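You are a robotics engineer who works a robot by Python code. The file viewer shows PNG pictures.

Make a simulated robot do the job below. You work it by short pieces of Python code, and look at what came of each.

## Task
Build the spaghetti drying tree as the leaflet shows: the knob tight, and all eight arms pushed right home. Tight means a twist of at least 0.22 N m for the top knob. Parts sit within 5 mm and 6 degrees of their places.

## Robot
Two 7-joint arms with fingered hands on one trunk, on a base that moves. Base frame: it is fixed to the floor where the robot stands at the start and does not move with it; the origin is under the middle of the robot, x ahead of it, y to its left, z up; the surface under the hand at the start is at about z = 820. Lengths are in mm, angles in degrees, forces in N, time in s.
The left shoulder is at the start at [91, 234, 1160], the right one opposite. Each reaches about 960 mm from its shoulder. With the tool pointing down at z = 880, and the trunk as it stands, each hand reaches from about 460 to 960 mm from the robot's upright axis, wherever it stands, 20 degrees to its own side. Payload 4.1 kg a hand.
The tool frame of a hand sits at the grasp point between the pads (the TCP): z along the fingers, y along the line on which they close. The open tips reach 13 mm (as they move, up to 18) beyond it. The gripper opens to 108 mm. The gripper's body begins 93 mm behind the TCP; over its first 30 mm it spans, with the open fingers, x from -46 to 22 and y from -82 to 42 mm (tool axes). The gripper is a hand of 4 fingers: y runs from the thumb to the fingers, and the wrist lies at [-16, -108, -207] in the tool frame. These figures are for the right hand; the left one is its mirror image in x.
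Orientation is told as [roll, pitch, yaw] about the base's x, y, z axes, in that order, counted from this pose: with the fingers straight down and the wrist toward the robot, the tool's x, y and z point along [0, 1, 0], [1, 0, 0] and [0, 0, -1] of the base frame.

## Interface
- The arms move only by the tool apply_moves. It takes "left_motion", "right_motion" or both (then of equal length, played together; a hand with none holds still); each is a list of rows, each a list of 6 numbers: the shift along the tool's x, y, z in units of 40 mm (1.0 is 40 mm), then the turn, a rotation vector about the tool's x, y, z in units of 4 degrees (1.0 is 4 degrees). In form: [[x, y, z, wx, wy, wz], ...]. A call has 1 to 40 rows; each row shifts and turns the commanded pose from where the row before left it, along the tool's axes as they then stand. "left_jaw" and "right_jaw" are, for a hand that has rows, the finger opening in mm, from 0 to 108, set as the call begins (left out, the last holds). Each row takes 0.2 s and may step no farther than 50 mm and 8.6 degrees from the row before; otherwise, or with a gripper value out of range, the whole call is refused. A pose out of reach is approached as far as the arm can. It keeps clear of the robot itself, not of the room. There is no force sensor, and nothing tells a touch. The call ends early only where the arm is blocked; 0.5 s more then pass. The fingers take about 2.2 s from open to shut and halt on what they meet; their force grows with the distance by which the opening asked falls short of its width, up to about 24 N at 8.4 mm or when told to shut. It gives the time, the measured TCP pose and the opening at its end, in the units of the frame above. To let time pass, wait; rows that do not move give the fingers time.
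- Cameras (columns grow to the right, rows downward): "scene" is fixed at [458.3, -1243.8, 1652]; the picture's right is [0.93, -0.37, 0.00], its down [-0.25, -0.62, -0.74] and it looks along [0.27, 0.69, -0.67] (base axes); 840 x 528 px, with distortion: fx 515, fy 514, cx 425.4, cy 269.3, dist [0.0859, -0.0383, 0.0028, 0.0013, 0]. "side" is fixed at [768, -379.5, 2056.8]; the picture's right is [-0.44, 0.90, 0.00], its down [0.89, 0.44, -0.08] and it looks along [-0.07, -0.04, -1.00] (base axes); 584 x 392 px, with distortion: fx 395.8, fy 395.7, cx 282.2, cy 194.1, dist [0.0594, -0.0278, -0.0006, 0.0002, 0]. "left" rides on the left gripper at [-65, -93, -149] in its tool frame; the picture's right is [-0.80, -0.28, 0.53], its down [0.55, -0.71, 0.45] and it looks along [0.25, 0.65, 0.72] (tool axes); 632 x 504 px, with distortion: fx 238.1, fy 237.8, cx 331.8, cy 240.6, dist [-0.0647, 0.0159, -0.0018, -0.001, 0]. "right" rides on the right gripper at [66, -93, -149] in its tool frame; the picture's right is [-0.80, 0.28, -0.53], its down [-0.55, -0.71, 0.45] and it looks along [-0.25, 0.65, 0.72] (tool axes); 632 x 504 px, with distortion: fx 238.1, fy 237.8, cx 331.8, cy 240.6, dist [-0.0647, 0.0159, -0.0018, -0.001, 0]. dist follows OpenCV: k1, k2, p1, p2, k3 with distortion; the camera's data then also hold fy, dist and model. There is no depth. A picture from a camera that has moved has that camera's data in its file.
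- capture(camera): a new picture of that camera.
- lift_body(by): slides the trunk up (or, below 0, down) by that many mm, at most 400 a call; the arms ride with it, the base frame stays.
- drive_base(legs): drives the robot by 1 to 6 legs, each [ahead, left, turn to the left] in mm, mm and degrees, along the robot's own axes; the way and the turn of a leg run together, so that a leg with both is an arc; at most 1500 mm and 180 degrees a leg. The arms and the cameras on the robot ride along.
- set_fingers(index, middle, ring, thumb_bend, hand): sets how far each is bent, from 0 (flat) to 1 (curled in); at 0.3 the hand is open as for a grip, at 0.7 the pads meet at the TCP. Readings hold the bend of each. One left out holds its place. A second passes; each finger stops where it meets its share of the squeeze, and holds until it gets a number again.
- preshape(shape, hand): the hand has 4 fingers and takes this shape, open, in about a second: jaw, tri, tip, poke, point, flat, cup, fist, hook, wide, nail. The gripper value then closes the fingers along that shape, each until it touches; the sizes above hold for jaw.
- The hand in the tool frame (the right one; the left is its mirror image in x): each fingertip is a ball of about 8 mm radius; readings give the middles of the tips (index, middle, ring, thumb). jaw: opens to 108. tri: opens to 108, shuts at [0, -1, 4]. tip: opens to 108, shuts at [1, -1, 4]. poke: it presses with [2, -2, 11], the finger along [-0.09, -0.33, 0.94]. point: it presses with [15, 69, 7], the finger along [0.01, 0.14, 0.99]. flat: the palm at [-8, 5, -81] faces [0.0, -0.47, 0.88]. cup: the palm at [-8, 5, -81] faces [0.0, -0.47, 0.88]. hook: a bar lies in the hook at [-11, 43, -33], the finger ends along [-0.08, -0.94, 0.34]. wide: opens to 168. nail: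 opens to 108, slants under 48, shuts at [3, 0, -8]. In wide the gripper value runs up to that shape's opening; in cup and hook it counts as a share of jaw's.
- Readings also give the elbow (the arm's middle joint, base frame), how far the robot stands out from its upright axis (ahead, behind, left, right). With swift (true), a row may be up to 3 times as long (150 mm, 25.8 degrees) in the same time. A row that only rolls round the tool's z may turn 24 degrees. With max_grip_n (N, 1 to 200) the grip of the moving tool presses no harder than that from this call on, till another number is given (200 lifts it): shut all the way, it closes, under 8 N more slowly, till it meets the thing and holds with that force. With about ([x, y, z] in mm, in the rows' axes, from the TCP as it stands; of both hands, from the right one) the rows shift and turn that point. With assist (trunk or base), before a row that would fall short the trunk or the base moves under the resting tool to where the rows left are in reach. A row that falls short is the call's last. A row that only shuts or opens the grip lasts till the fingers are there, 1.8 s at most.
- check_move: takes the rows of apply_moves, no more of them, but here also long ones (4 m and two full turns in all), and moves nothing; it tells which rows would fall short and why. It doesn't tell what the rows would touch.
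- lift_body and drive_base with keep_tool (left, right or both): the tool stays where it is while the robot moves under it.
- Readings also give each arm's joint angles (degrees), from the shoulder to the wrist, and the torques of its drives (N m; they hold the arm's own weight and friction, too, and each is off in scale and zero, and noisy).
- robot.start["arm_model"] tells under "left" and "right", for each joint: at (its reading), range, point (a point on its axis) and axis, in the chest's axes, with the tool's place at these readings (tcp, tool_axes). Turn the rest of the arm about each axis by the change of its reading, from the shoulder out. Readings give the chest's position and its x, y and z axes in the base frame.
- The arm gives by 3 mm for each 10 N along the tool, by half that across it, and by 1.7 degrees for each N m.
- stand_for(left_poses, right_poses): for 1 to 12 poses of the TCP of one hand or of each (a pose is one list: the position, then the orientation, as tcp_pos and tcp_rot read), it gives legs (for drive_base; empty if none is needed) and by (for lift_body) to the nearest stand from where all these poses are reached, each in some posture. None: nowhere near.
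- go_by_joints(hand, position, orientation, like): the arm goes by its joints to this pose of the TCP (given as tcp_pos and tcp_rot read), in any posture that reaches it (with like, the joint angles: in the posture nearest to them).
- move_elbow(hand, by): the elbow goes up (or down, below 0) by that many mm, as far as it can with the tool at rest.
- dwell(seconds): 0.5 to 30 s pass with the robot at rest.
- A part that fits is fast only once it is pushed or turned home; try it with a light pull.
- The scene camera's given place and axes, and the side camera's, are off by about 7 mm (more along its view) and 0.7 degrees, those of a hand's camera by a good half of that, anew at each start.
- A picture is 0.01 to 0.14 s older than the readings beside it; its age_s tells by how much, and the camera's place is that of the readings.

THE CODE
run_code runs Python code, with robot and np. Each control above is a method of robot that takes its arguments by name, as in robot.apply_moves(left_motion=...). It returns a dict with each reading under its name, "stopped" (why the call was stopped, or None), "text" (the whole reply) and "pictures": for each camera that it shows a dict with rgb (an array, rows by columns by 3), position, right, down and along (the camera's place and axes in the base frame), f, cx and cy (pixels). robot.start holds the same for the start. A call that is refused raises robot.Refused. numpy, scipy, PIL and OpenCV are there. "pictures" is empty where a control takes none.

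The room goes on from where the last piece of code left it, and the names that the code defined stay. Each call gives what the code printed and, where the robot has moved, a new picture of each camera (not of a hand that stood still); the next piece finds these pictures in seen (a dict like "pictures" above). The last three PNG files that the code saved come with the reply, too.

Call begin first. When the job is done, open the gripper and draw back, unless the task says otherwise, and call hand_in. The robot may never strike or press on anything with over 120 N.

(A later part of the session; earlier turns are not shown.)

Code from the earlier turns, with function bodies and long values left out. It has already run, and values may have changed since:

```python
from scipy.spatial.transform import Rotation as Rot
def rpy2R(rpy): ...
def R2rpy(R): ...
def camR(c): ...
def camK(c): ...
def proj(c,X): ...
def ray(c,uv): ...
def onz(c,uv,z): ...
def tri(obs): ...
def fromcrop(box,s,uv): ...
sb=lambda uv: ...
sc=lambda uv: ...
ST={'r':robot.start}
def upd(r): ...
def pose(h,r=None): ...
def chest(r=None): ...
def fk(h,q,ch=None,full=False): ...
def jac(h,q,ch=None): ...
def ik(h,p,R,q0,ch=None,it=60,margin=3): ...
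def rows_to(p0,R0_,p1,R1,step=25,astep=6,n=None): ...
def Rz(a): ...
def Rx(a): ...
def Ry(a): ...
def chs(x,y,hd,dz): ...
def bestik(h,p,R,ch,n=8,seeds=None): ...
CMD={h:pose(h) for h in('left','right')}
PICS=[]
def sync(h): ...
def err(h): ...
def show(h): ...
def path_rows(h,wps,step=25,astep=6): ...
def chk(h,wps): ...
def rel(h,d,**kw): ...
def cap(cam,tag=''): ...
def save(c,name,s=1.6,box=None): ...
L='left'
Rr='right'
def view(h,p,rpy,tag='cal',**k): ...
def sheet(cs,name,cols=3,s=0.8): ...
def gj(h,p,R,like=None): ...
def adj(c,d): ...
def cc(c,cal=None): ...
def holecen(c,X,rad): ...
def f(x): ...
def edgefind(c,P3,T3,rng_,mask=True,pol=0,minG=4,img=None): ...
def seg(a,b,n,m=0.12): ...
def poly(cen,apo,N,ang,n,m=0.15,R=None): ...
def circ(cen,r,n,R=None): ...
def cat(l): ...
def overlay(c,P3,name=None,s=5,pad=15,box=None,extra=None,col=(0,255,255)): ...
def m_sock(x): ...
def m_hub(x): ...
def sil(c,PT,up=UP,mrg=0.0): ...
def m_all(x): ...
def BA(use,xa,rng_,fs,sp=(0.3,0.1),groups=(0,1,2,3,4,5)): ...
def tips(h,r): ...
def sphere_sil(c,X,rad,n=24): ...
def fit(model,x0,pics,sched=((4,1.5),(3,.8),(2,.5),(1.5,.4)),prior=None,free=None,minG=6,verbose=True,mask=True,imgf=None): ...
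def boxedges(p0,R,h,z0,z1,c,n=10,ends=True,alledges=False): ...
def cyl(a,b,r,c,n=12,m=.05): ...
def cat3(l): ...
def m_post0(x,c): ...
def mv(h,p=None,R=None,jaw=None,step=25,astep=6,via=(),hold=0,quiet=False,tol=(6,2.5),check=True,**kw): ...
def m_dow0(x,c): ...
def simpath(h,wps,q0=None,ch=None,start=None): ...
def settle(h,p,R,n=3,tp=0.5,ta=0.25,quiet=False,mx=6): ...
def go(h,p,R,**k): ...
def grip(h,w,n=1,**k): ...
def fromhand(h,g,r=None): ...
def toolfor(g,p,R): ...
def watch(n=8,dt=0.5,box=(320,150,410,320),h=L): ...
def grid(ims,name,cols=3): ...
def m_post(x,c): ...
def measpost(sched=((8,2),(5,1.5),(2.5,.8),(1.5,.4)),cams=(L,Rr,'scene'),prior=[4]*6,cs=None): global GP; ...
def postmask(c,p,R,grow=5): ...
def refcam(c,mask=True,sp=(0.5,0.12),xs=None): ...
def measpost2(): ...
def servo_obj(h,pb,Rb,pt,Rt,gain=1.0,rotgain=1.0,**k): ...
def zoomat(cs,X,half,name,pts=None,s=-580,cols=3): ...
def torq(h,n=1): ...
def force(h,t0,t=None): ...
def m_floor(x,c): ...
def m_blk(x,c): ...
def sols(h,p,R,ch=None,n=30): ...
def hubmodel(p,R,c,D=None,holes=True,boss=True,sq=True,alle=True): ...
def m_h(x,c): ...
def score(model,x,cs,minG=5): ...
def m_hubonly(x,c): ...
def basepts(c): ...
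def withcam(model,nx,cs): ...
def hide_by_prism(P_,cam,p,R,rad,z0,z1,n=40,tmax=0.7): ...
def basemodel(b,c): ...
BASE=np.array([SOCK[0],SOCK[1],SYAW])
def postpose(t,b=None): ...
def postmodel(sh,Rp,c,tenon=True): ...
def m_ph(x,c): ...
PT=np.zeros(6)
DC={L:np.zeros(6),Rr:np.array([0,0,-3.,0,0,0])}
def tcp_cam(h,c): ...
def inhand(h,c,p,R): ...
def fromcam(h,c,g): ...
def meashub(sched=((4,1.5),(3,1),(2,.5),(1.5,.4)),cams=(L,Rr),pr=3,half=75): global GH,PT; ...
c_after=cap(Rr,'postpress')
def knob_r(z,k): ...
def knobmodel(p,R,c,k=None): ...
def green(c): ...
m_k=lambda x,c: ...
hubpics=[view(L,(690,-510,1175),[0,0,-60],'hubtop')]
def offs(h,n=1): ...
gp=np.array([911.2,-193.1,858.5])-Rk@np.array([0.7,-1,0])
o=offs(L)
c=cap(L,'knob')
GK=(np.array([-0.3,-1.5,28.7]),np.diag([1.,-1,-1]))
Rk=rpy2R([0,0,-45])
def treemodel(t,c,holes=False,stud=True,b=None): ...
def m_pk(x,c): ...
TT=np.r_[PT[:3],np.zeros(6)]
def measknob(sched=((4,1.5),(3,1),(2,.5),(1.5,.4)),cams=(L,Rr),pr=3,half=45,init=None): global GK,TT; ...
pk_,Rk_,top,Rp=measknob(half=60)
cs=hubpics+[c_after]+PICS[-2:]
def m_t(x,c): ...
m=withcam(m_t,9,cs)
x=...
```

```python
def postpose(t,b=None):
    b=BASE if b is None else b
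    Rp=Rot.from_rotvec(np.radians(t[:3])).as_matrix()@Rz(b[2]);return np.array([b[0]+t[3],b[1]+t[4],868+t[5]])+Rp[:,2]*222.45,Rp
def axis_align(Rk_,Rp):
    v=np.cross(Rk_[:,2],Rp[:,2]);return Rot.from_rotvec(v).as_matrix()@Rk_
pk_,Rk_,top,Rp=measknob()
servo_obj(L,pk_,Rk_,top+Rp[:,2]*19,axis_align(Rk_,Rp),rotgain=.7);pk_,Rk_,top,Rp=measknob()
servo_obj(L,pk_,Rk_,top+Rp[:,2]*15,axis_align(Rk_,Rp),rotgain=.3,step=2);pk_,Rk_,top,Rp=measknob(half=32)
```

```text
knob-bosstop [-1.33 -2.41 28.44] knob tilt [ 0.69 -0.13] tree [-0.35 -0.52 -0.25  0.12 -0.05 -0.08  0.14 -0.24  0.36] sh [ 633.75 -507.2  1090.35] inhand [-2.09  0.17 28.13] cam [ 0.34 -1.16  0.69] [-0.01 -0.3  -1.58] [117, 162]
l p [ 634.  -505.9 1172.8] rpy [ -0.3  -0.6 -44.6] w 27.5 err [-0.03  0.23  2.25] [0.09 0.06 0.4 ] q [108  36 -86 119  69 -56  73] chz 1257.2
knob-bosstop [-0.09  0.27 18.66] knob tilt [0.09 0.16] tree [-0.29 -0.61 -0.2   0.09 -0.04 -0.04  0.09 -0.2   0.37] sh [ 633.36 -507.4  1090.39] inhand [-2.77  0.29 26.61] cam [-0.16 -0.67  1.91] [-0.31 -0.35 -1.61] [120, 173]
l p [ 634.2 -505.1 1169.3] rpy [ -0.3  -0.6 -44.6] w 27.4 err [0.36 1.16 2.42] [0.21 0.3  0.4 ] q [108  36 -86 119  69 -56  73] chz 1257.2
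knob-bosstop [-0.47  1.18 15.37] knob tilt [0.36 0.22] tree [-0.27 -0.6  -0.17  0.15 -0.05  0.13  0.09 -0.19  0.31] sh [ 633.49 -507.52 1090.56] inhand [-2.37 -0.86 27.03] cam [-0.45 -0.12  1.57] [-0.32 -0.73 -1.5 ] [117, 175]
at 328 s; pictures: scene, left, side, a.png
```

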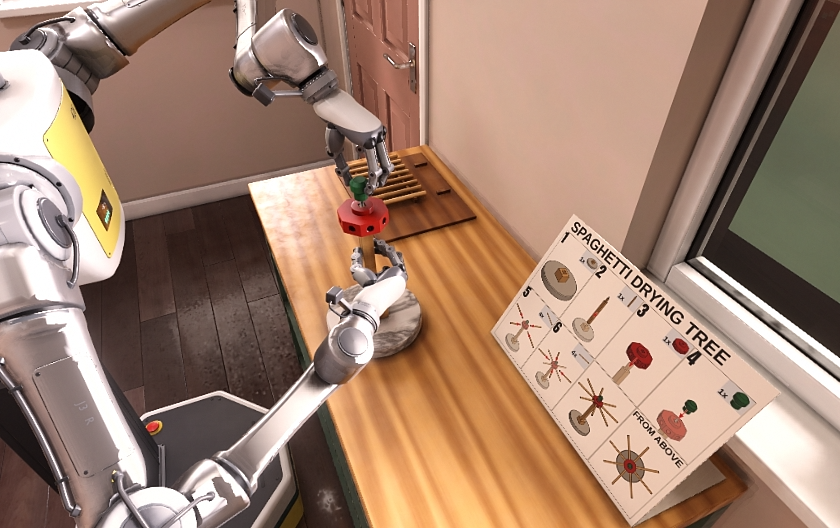

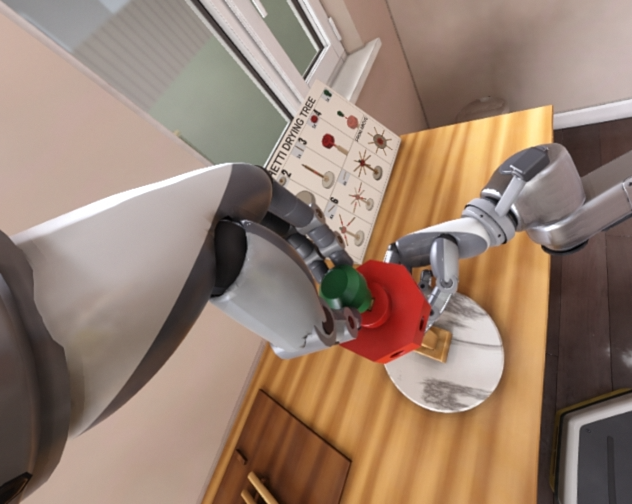

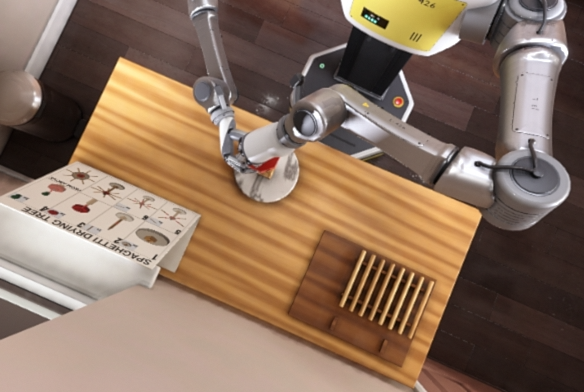

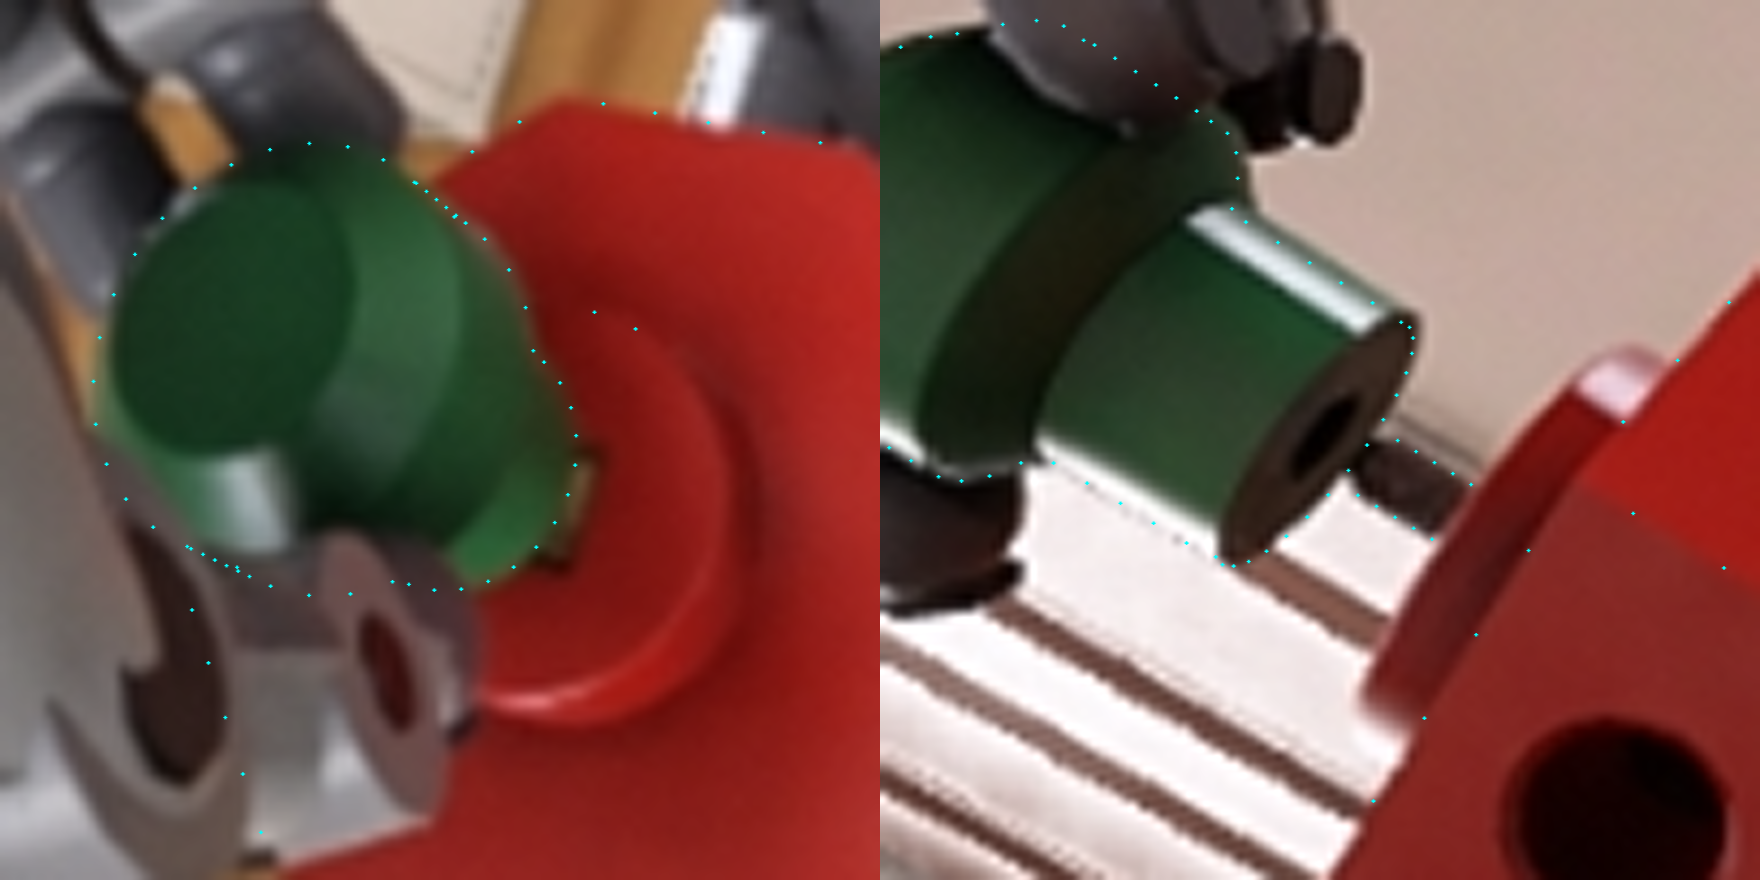

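```python
t0=torq(L,3);ST['stud']=False
for d in([0.1,-0.6,-3],[0,0,-2.5],[0,0,-2],[0,0,-2],[0,0,-2]):
    rel(L,d,step=1.5,hold=2,check=False,tol=(9,3));F=force(L,t0);print(F);pk_,Rk_,top,Rp=measknob(half=32)
    if F[2]<-2.5: break
```

```text
l p [ 633.4 -507.4 1167.4] rpy [ -0.3  -0.6 -44.6] w 26.5 err [-0.54 -0.54  3.52] [0.21 0.3  0.4 ] q [108  36 -86 119  68 -56  74] chz 1257.2
[-0.24  0.32  0.52]
knob-bosstop [-1.14  0.53 13.  ] knob tilt [0.7 2.1] tree [-0.23 -0.63 -0.15  0.12 -0.08  0.15  0.05 -0.19  0.26] sh [ 633.32 -507.7  1090.58] inhand [-1.96 -2.48 27.06] cam [-0.4   1.24  1.37] [-0.35 -0.78 -1.54] [119, 165]
l p [ 634.7 -506.3 1164.5] rpy [ -0.3  -0.6 -44.6] w 26.5 err [0.76 0.56 3.12] [0.21 0.3  0.4 ] q [108  36 -86 119  68 -56  74] chz 1257.2
[-0.03  0.18  0.23]
knob-bosstop [-1.1   0.32 10.79] knob tilt [0.49 0.64] tree [-0.39 -0.58 -0.13  0.06 -0.02  0.    0.11 -0.22  0.24] sh [ 633.45 -507.01 1090.44] inhand [-2.59 -1.56 27.92] cam [-0.91  0.34  0.6 ] [-0.31 -0.04 -1.44] [121, 164]
l p [ 632.5 -507.1 1163.6] rpy [ -0.3  -0.6 -44.6] w 27.1 err [-1.44 -0.24  4.22] [0.21 0.3  0.4 ] q [108  36 -86 119  68 -56  74] chz 1257.2
[0.23 0.06 0.12]
knob-bosstop [-1.42 -0.34  8.69] knob tilt [0.2  1.23] tree [-0.3  -0.57 -0.14  0.1  -0.04  0.11  0.07 -0.23  0.2 ] sh [ 633.53 -507.4  1090.55] inhand [-2.56 -1.8  28.11] cam [-0.41  0.6   0.08] [-0.28 -0.47 -1.41] [123, 163]
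l p [ 634.8 -507.8 1161.5] rpy [ -0.3  -0.6 -44.6] w 27.1 err [ 0.86 -0.94  4.12] [0.21 0.3  0.4 ] q [107  36 -86 119  67 -56  74] chz 1257.2
[ 0.54 -0.26 -0.3 ]
knob-bosstop [-0.42  0.04  6.83] knob tilt [0.02 1.69] tree [-0.26 -0.47 -0.15  0.11 -0.06 -0.05  0.11 -0.19  0.27] sh [ 633.93 -507.55 1090.39] inhand [-2.8  -1.19 27.43] cam [ 0.21 -0.09  0.92] [-0.21 -0.54 -1.63] [122, 160]
l p [ 636.4 -508.  1160.2] rpy [ -0.3  -0.6 -44.6] w 27.1 err [ 2.46 -1.14  4.82] [0.21 0.3  0.4 ] q [107  36 -87 119  67 -56  74] chz 1257.2
[ 0.73 -0.51 -0.12]
knob-bosstop [-0.56  0.03  5.06] knob tilt [0.31 1.14] tree [-0.08 -0.52 -0.04  0.16 -0.08  0.09  0.09 -0.15  0.16] sh [ 633.8  -508.26 1090.53] inhand [-1.82 -2.14 27.04] cam [-0.12  0.99  1.21] [-0.49 -1.01 -1.69] [121, 161]
at 338 s; pictures: scene, left, side, a.png
```

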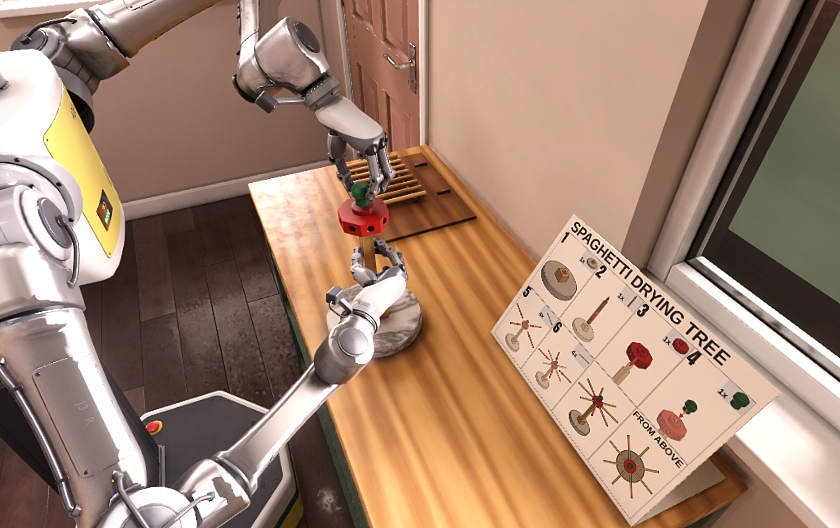

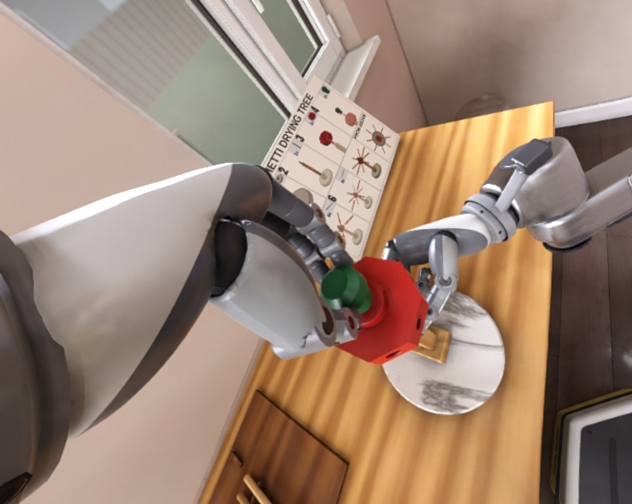

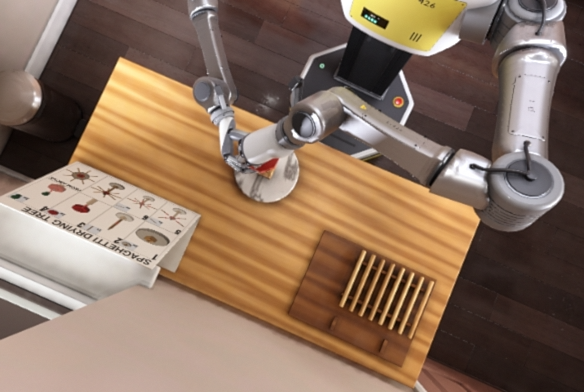

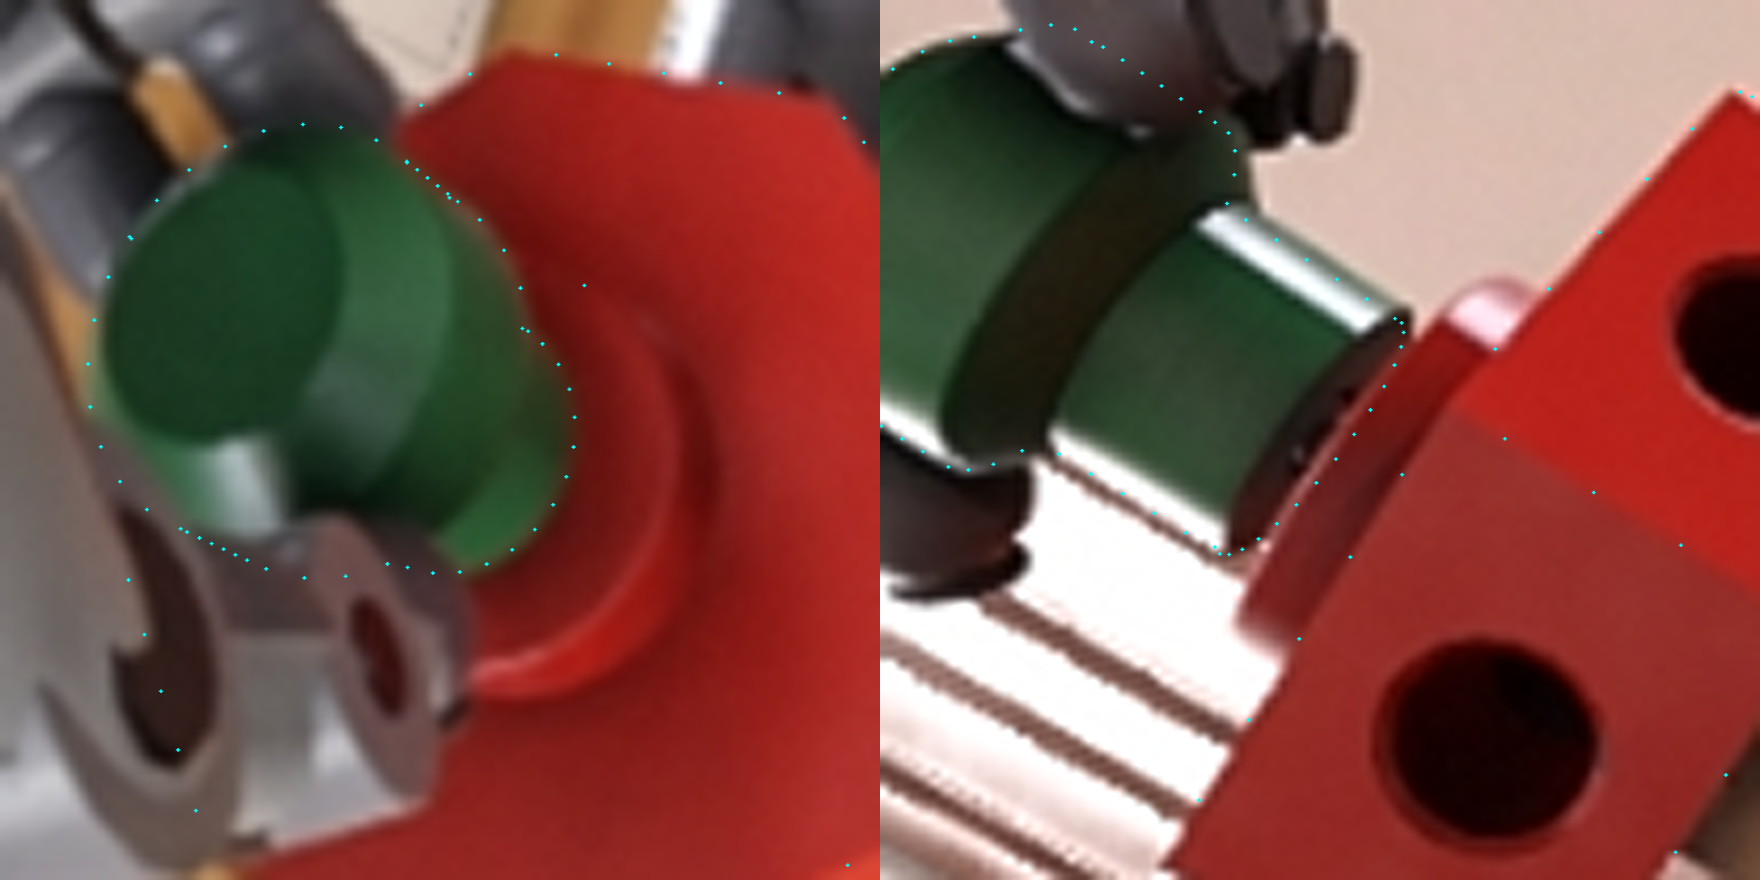

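```python
for d in([0,0,-1.5],[0,0,-1.5],[0,0,-1.5],[0,0,-1.5],[0,0,-1.5]):
    rel(L,d,step=1.5,hold=2,check=False,tol=(10,3));F=force(L,t0);print(F);pk_,Rk_,top,Rp=measknob(half=32)
    if F[2]<-2.5: break
```

```text
l p [ 636.4 -506.  1156.7] rpy [ -0.3  -0.6 -44.7] w 27.1 err [2.46 0.86 2.82] [0.21 0.3  0.3 ] q [107  36 -87 119  67 -56  74] chz 1257.2
[0.76 0.24 0.48]
knob-bosstop [-0.72  0.68  4.72] knob tilt [0.51 0.56] tree [-0.28 -0.26  0.03  0.12 -0.07  0.05  0.23 -0.15  0.24] sh [ 634.76 -507.49 1090.49] inhand [-1.82 -1.92 26.42] cam [-0.07  0.77  1.43] [-0.58 -0.8  -1.72] [121, 162]
l p [ 636.2 -505.7 1156.4] rpy [ -0.3  -0.7 -44.6] w 26.6 err [2.26 1.16 4.02] [0.14 0.23 0.4 ] q [107  36 -87 119  67 -56  74] chz 1257.3
[ 0.95 -0.23 -3.4 ]
knob-bosstop [-0.85  0.4   4.62] knob tilt [0.25 0.51] tree [-0.34 -0.29 -0.07  0.1  -0.08 -0.01  0.1  -0.13  0.15] sh [ 634.62 -507.27 1090.43] inhand [-2.05 -1.85 26.25] cam [-0.18  0.82  1.5 ] [-0.48 -0.66 -1.67] [123, 160]
at 341 s; pictures: scene, side, a.png
```

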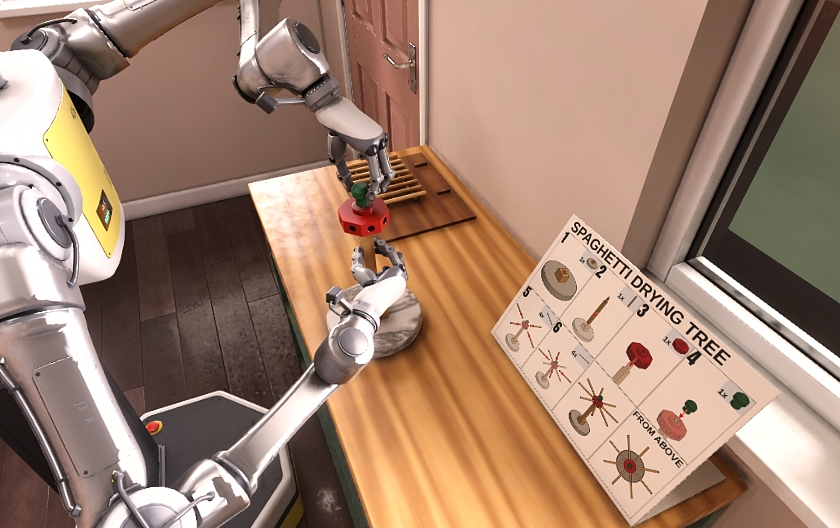

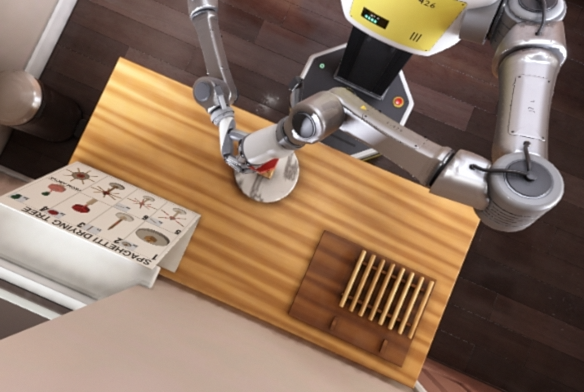

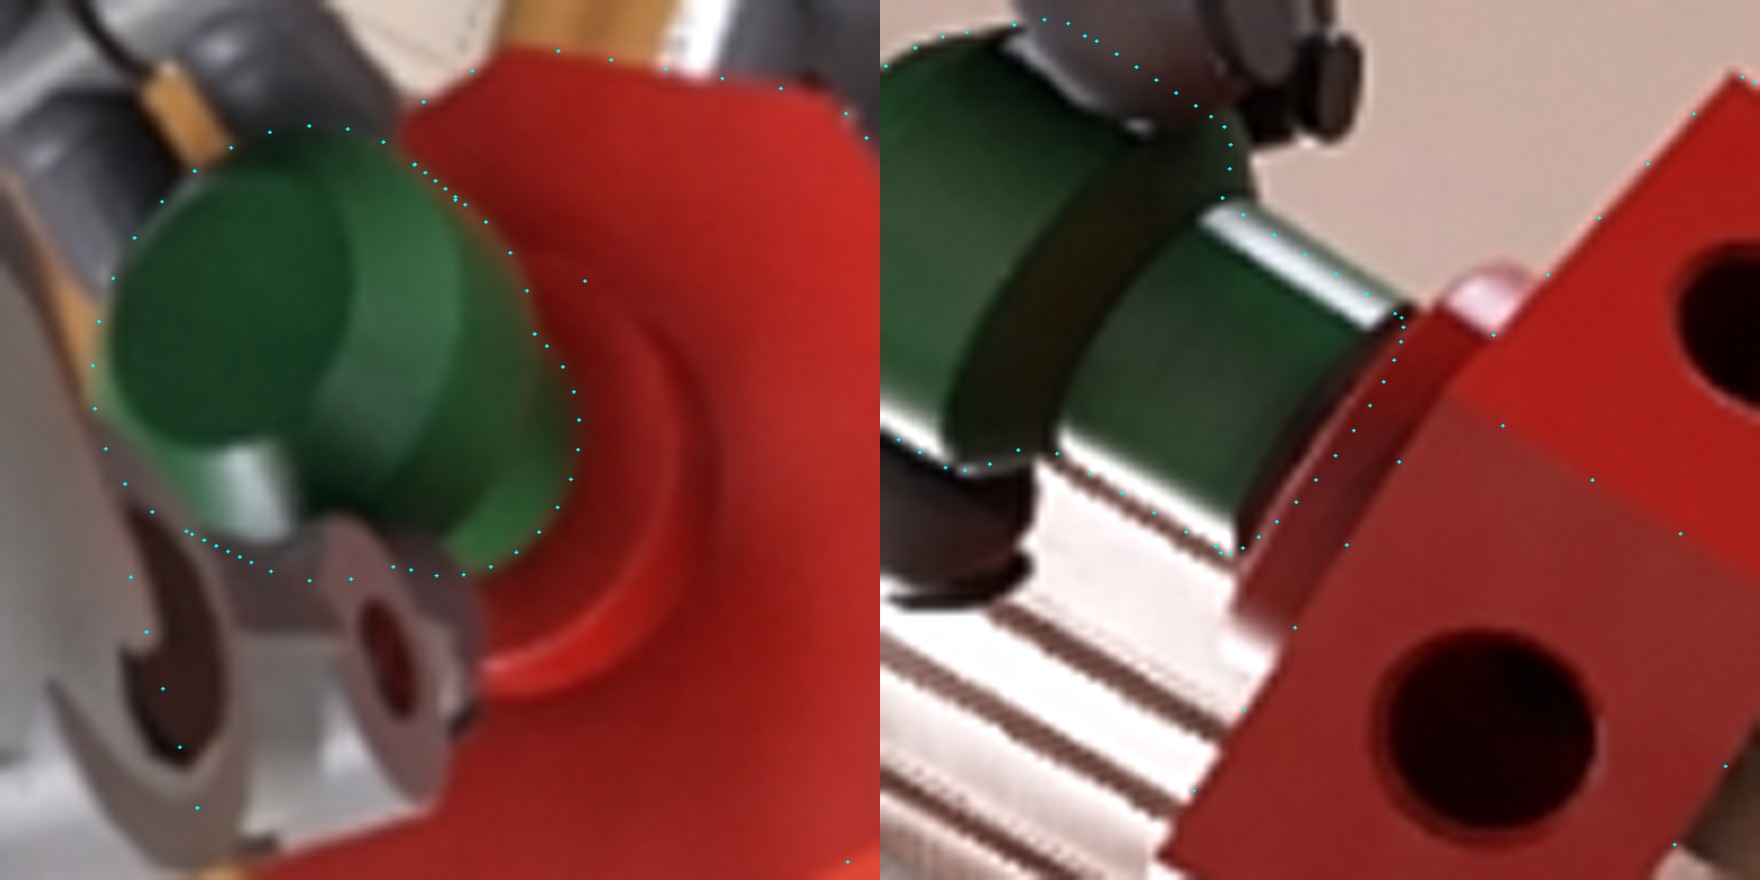

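```python
def wrench(h,t0,t=None):
    t=torq(h) if t is None else t
    J,_,_=jac(h,ST['r'][h+'_joint angles']);A=np.c_[J[:3].T/1000,J[3:].T];w=1/np.array([.3,.3,.25,.25,.06,.06,.04])
    Aw=np.vstack([A*w[:,None],np.diag([1/10,1/10,1/10,1/.15,1/.15,1/1.])])
    return np.linalg.lstsq(Aw,np.r_[(t-t0)*w,np.zeros(6)],rcond=None)[0]
gk=np.array([-1.2,-1.3,0])
def turn(da,dz=0,jaw=None,astep=6,hold=1,**k):
    p,R=CMD[L];c0=p+R@gk;n=int(np.ceil(abs(da)/astep));ax=-R[:,2];w=[]
    for i in range(1,n+1):
        Ri=Rot.from_rotvec(ax*np.radians(da*i/n)).as_matrix()@R;w.append((c0+[0,0,dz*i/n]-Ri@gk,Ri))
    k.setdefault('tol',(10,4));return mv(L,*w[-1],via=w[:-1],astep=astep+.01,jaw=jaw,hold=hold,**k)
TL=[]
for i in range(4):
    turn(-30,-0.15);t=torq(L,2);TL.append((R2rpy(CMD[L][1])[2],t));print(t,ST['r']['left_fingertips'],ST['r']['left_elbow'])
pk_,Rk_,top,Rp=measknob(half=32)
```

```text
l p [ 636.  -506.  1156.2] rpy [  0.2  -0.9 -74.6] w 27.0 err [2.33 1.74 3.95] [0.03 0.08 0.41] q [105  38 -84 113  88 -42  29] chz 1254.6
[18.59  5.82  5.33 -1.44 -0.66  0.32  0.09] [[-9.7, 19.8, 3.6], [8.6, 19.3, 4.4], [26.8, -4.8, -71.5], [1.3, -23.9, 3.8]] [549.9, -56.4, 1408.0]
l p [ 633.4 -507.6 1158.3] rpy [   0.7   -1.1 -104.9] w 27.0 err [0.4  0.76 6.2 ] [-0.4   0.12  0.11] q [ 98  33 -72 101 114 -55 -20] chz 1256.8
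[19.47  5.41  5.59 -0.11 -0.36  0.32  0.1 ] [[-9.7, 19.8, 3.6], [10.1, 17.8, 4.6], [26.8, -4.8, -71.5], [1.3, -23.9, 3.8]] [568.1, -74.3, 1362.0]
l p [ 633.4 -506.7 1157.3] rpy [   1.    -0.5 -134.8] w 27.4 err [1.3  1.86 5.36] [-0.21  0.15  0.21] q [ 95  24 -63  85 125 -78 -54] chz 1259.4
[20.96  6.08  5.15  1.02 -0.12  0.17  0.11] [[-9.7, 19.8, 3.6], [9.6, 18.6, 4.1], [26.8, -4.8, -71.5], [1.3, -23.9, 3.8]] [575.2, -126.1, 1328.5]
l p [ 631.6 -507.6 1156.8] rpy [   0.9   -0.1 -164.6] w 26.9 err [0.37 0.69 5.02] [-0.05  0.37  0.4 ] q [  97   14  -60   70  129 -100  -82] chz 1257.5
[21.93  6.85  4.92  1.56  0.15 -0.04  0.16] [[-9.7, 19.8, 3.6], [10.0, 17.8, 3.9], [26.8, -4.8, -71.5], [1.3, -23.9, 3.8]] [573.5, -193.9, 1326.4]
knob-bosstop [1.53 1.41 5.14] knob tilt [-2.55  0.81] tree [-0.57 -0.68 -0.91  0.11 -0.05  0.1  -0.04 -0.02 -0.38] sh [ 633.13 -506.34 1090.52] inhand [-1.87 -2.73 24.32] cam [ 0.38 -0.21  0.76] [-0.15 -0.66 -1.43] [125, 159]
at 350 s; pictures: scene, left, side, a.png
```

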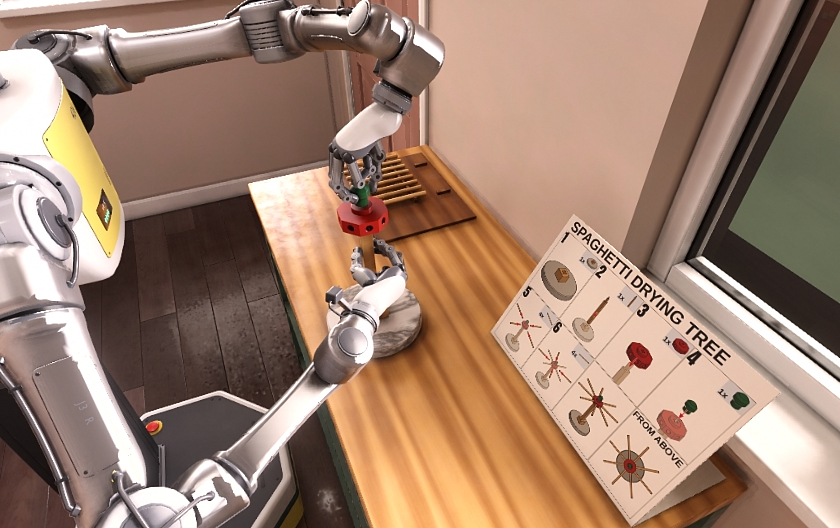

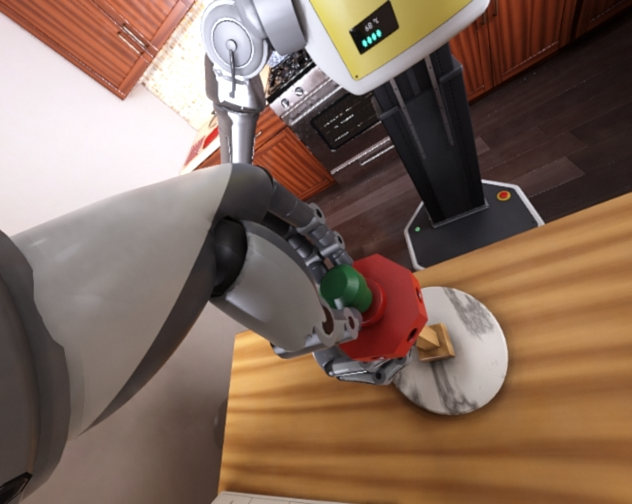

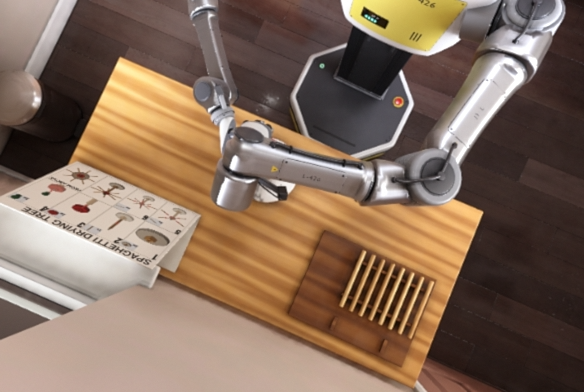

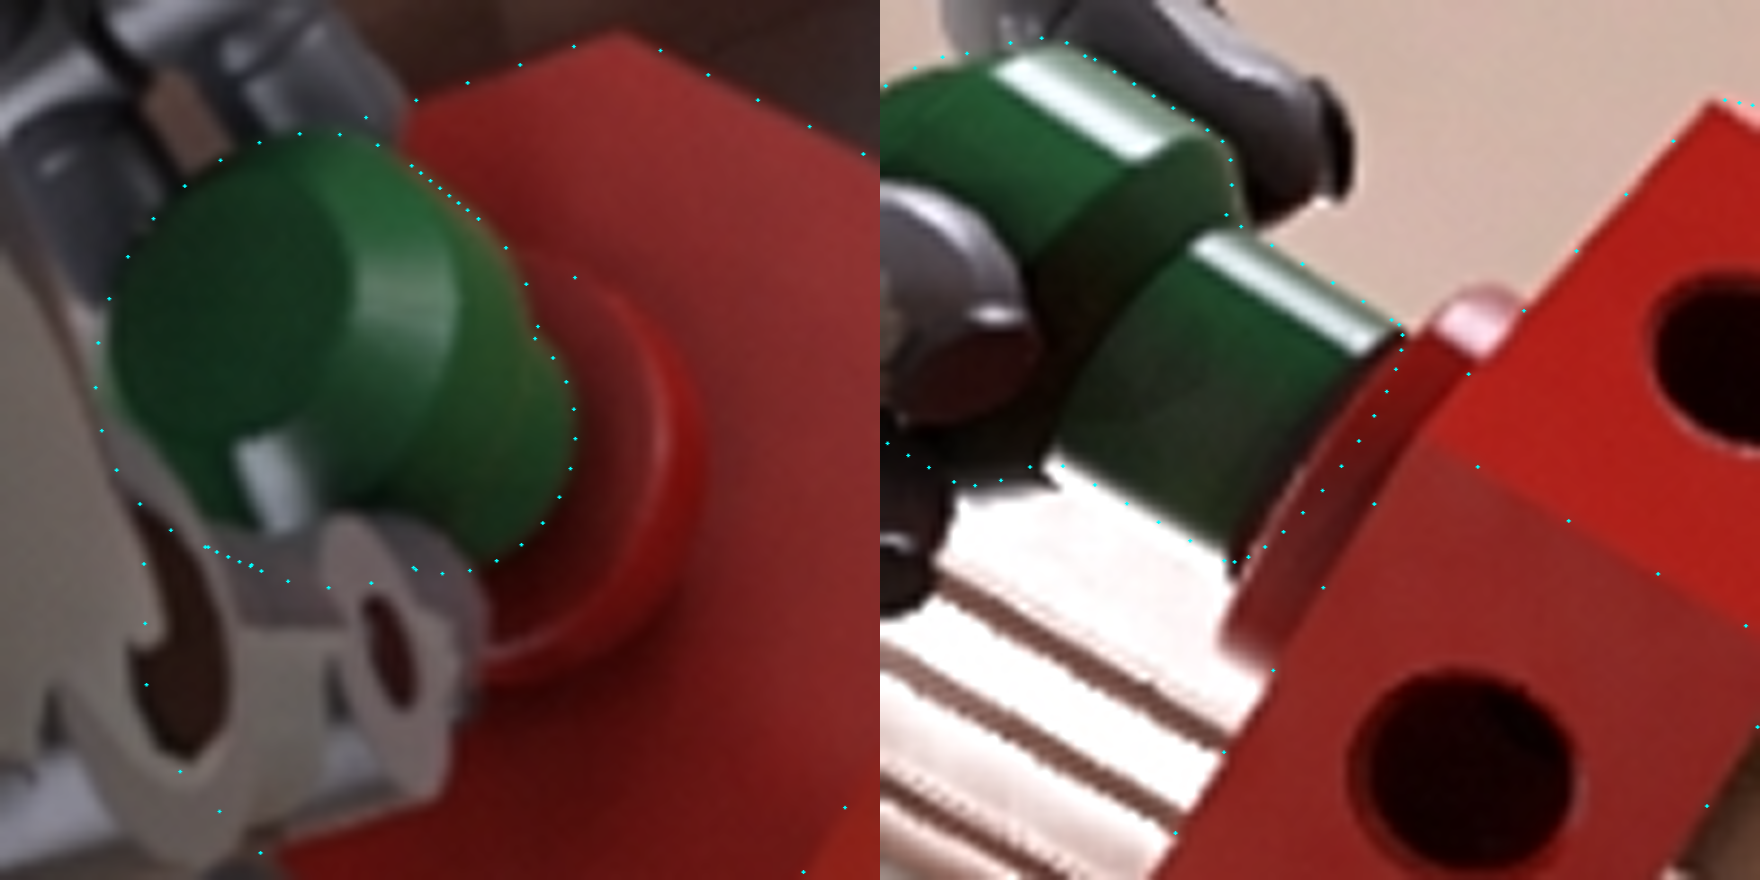

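```python
def kgap(c,g0,name=None):
    cs=[c]
    def mt(x,c): return treemodel(x,c,stud=False)
    m=withcam(mt,9,cs)
    x=fit(m,np.r_[TT[:3],np.zeros(6),DC[Rr]],cs,sched=((3,1),(2,.5),(1.5,.4)),prior=[1,1,.7,.3,.3,.3,.4,.4,.7]+[1,1,1,.15,.15,.15],minG=4,verbose=False)
    sh,Rp=postpose(x[:6]);Rh_=Rp@Rot.from_rotvec(np.radians(x[6:9])).as_matrix();cam=cc(c)['position']
    def mk(y,c):
        p=sh+Rp[:,2]*(36.1+y[0]);o=[]
        for r,z in((11.6,0),(16.8,y[1])):
            g=circ(p+Rp[:,2]*z,r,72,Rp);N=np.cross(g[1],Rp[:,2]);v=(cam-g[0])*[1,1,0];o.append((*g,(N*v).sum(1)/np.linalg.norm(v,axis=1)>0.5))
        return cat3(o)
    m2=withcam(mk,2,cs)
    y=fit(m2,np.r_[g0,19,x[9:]],cs,sched=((1.5,.5),(1.5,.4)),free=[0,1],prior=[3,3]+[1]*6,imgf=green,minG=1.5,verbose=False)
    uv=proj(cc(c),sh+Rp[:,2]*50)[0].astype(int)
    o=m2(y,c);im=overlay(c,o[0][o[2]][::3],s=-440,box=(uv[0]-45,uv[1]-45,uv[0]+45,uv[1]+45))
    print('gap %.2f head underside %.2f'%(y[0],y[0]+y[1]),'post',x[:3],'n',len(ST['ms'][0][0]))
    return y[0],im
KIM=[]
g,im=kgap([c for c in PICS if c['cam']==Rr][-2],3.5);KIM.append(im)
grip(L,54)
turn(145,0,astep=8,hold=2)
g,im=kgap(cap(Rr,'gap'),3.2);KIM.append(im);grid(KIM,'a.png',4)
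print(ST['r']['left_elbow'],offs(L))
```

```text
gap 2.81 head underside 22.92 post [-0.4  -0.33 -0.26] n 24
l p [ 631.9 -508.1 1156.3] rpy [   0.8   -0.1 -164.8] w 53.8 err [0.67 0.19 4.52] [0.05 0.4  0.2 ] q [  97   14  -60   70  129 -100  -82] chz 1257.5
  tips [[-10.0, 34.0, 3.9], [9.1, 34.8, 4.6], [26.6, -8.0, -60.0], [2.8, -35.8, 3.3]]
l p [ 636.1 -506.1 1156.6] rpy [ -0.5  -0.6 -20. ] w 54.0 err [2.29 0.01 4.83] [0.17 0.11 0.  ] q [114  31 -91 120  67 -68 102] chz 1256.9
gap 1.88 head underside 22.52 post [-0.39 -0.69 -0.81] n 43
[540.9, -116.5, 1449.3] [2.79 0.32 3.74]
at 357 s; pictures: scene, left, side, a.png
```

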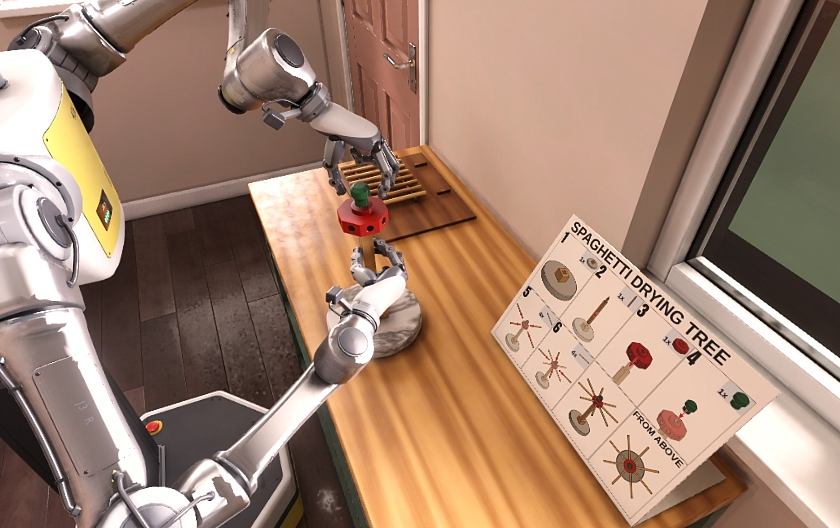

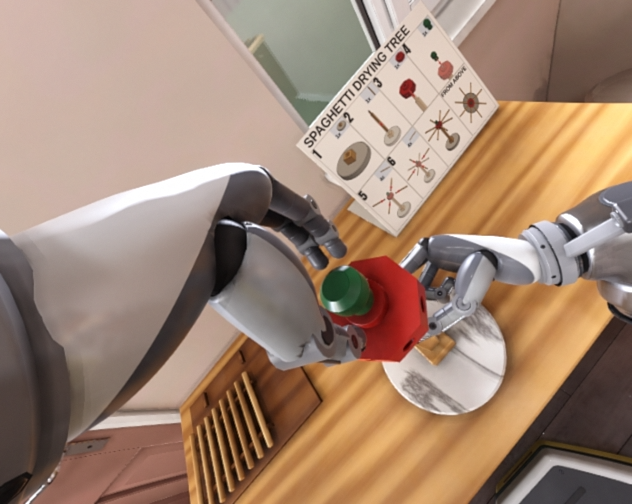

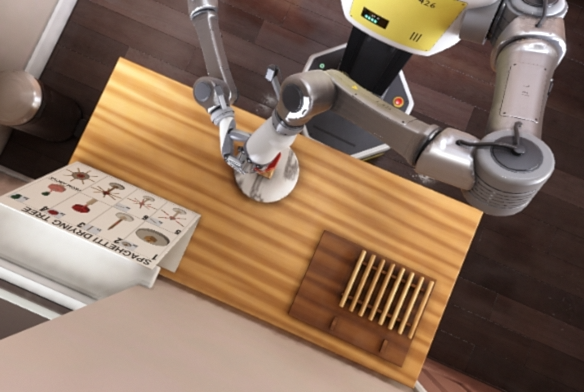

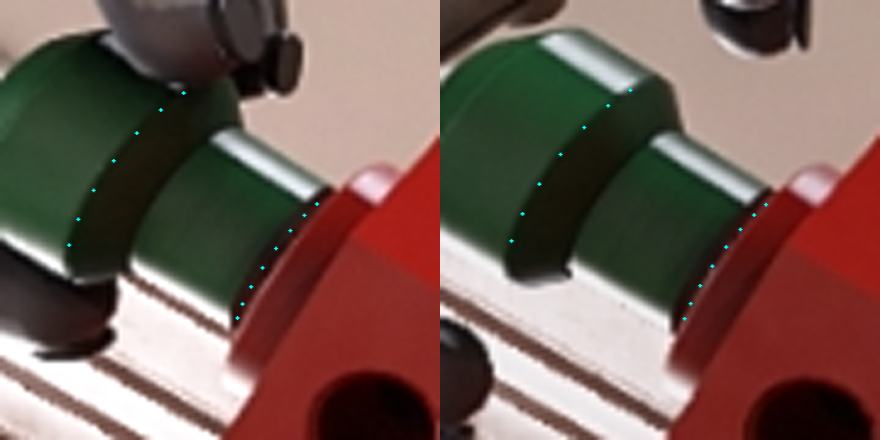

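```python
rel(L,[-0.8,0,2.2],hold=1,check=False,tol=(10,4))
STK=[]
def stroke(N=12,seg_=(36,36,36,37),dz=-0.9,back_dz=0.45,nt=2):
    grip(L,0,max_grip_n=N);upd(robot.dwell(seconds=0.8));log=[]
    for a in seg_:
        turn(-a,dz*a/sum(seg_),quiet=True);t=torq(L,nt);log.append(dict(t=t,q=np.array(ST['r']['left_joint angles']),e=err(L),tr=np.array(ST['r']['right_joint torques']),tips=ST['r']['left_fingertips']));print('  ',t,err(L)[1],log[-1]['q'].round(),np.array(ST['r']['left_fingertips'])[[0,1,3],0])
    r=upd(robot.apply_moves(left_motion=[[0]*6],left_jaw=54.))
    turn(sum(seg_),back_dz,astep=8,hold=2,quiet=True)
    g,im=kgap(cap(Rr,'gap'),ST.get('g',3.0));KIM.append(im);grid(KIM[-8:],'a.png',4);STK.append(log)
def kgap(c,g0,name=None):
    cs=[c];m=withcam(lambda x,c:treemodel(x,c,stud=False),9,cs)
    x=fit(m,np.r_[TT[:3],np.zeros(6),DC[Rr]],cs,sched=((3,1),(2,.5),(1.5,.4)),prior=[1,1,.7,.3,.3,.3,.4,.4,.7]+[1,1,1,.15,.15,.15],minG=4,verbose=False)
    sh,Rp=postpose(x[:6]);cam=cc(c)['position'];TT[:3]=x[:3]
    def mk(y,c):
        g=circ(sh+Rp[:,2]*(36.1+19.5+y[0]),16.8,72,Rp);N=np.cross(g[1],Rp[:,2]);v=(cam-g[0])*[1,1,0];return (*g,(N*v).sum(1)/np.linalg.norm(v,axis=1)>0.5)
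    m2=withcam(mk,1,cs)
    y=fit(m2,np.r_[g0,x[9:]],cs,sched=((2,.5),(1.5,.4)),free=[0],prior=[3]+[1]*6,imgf=green,minG=1.5,verbose=False)
    uv=proj(cc(c),sh+Rp[:,2]*50)[0].astype(int)
    o=m2(y,c);im=overlay(c,o[0][o[2]][::3],s=-440,box=(uv[0]-45,uv[1]-45,uv[0]+45,uv[1]+45));ST['g']=y[0]
    print('gap %.2f'%y[0],'post',x[:3],'hub',x[6:9],'n',len(ST['ms'][0][0]))
    return y[0],im
for i in range(3): stroke()
```

```text
l p [ 634.3 -506.3 1156.6] rpy [ -0.5  -0.6 -20. ] w 54.0 err [ 1.29 -0.19  2.63] [0.17 0.11 0.  ] q [114  31 -91 120  67 -68 102] chz 1256.9
l p [ 634.4 -506.4 1156.6] rpy [ -0.5  -0.6 -20. ] w 25.9 err [ 1.39 -0.29  2.63] [0.17 0.11 0.  ] q [114  31 -91 120  67 -68 102] chz 1256.9
  tips [[-8.8, 19.2, 4.8], [8.8, 18.2, 3.6], [27.6, -6.8, -61.7], [2.1, -25.2, 3.1]]
   [20.52  6.95  7.79 -1.93 -1.25  0.58  0.2 ] [-0.4   0.03  0.4 ] [109.  38. -90. 118.  71. -46.  62.] [-9.7  9.7  1.9]
   [21.05  7.29  7.88 -1.32 -0.71  0.99  0.21] [-0.07  0.14  0.11] [103.  36. -80. 107. 107. -45.  -2.] [-9.7  9.7  1.9]
   [22.38  7.51  6.89  0.16 -0.1   0.12  0.22] [-0.04  0.18  0.11] [ 96.  27. -66.  88. 126. -71. -48.] [-9.7  9.7  1.4]
   [23.54  8.    5.92  0.94 -0.06 -0.06  0.21] [-0.05  0.37 -0.1 ] [  98.   14.  -61.   69.  130. -100.  -83.] [-9.7 10.2  2. ]
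gap 2.58 post [-0.6  -0.62 -0.85] hub [ 0.13 -0.1   0.28] n 21
l p [ 637.7 -505.  1157.6] rpy [ -0.4  -0.7 -19.9] w 25.2 err [4.69 1.11 4.08] [ 0.23 -0.01  0.1 ] q [117  31 -94 119  68 -65 103] chz 1255.2
  tips [[-9.0, 17.3, 4.6], [9.4, 13.4, 3.5], [26.9, -7.4, -61.3], [1.9, -27.4, 3.5]]
   [19.2   7.1   6.38 -1.85 -0.78  0.28  0.12] [ 0.02 -0.05  0.11] [113.  38. -95. 118.  72. -41.  63.] [-10.2  10.7   2. ]
   [20.17  7.4   6.92 -2.03 -0.62  0.25  0.07] [-0.26  0.45 -0.1 ] [106.  36. -83. 106. 111. -42.  -4.] [-10.2   8.4   2. ]
   [22.6   8.78  6.84 -0.15 -0.28  0.03  0.16] [-0.21  0.45 -0.19] [ 98.  27. -67.  87. 127. -71. -50.] [-8.4  8.4  2. ]
   [23.14  9.27  5.32  0.29 -0.49 -0.45  0.23] [-0.07  0.47  0.  ] [ 99.  15. -63.  68. 132. -99. -84.] [-9.3  9.5  2. ]
gap 2.18 post [-0.81 -0.69 -0.79] hub [ 0.12 -0.04  0.25] n 20
l p [ 637.9 -503.2 1157.1] rpy [ -0.7  -0.8 -20.1] w 23.5 err [4.89 2.91 4.03] [-0.09 -0.   -0.1 ] q [120  32 -98 120  68 -60 105] chz 1256.1
  tips [[-9.7, 16.5, 5.5], [9.9, 13.2, 4.1], [27.0, -7.8, -61.6], [2.5, -28.1, 2.7]]
   [19.2   7.08  5.9  -2.15 -0.84  0.34  0.16] [0.07 0.23 0.2 ] [116.  37. -98. 118.  73. -38.  64.] [-10.3  10.7   2.4]
   [20.21  8.56  6.21 -1.91 -0.59  0.06  0.06] [-0.37  0.05  0.01] [108.  37. -86. 106. 113. -40.  -5.] [-9.6  9.2  2.2]
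   [22.02  9.8   6.64 -0.79 -0.57 -0.52  0.15] [-0.44 -0.01  0.01] [ 98.  27. -69.  88. 128. -69. -51.] [-9.6  9.2  2.2]
   [23.2  10.18  5.33  0.11 -0.81 -0.55  0.23] [-0.17  0.44 -0.2 ] [ 99.  15. -63.  68. 132. -98. -84.] [-9.5  8.9  2.2]
gap 1.90 post [-1.1  -0.68 -0.83] hub [0.12 0.07 0.18] n 22
at 414 s; pictures: scene, left, side, a.png
```

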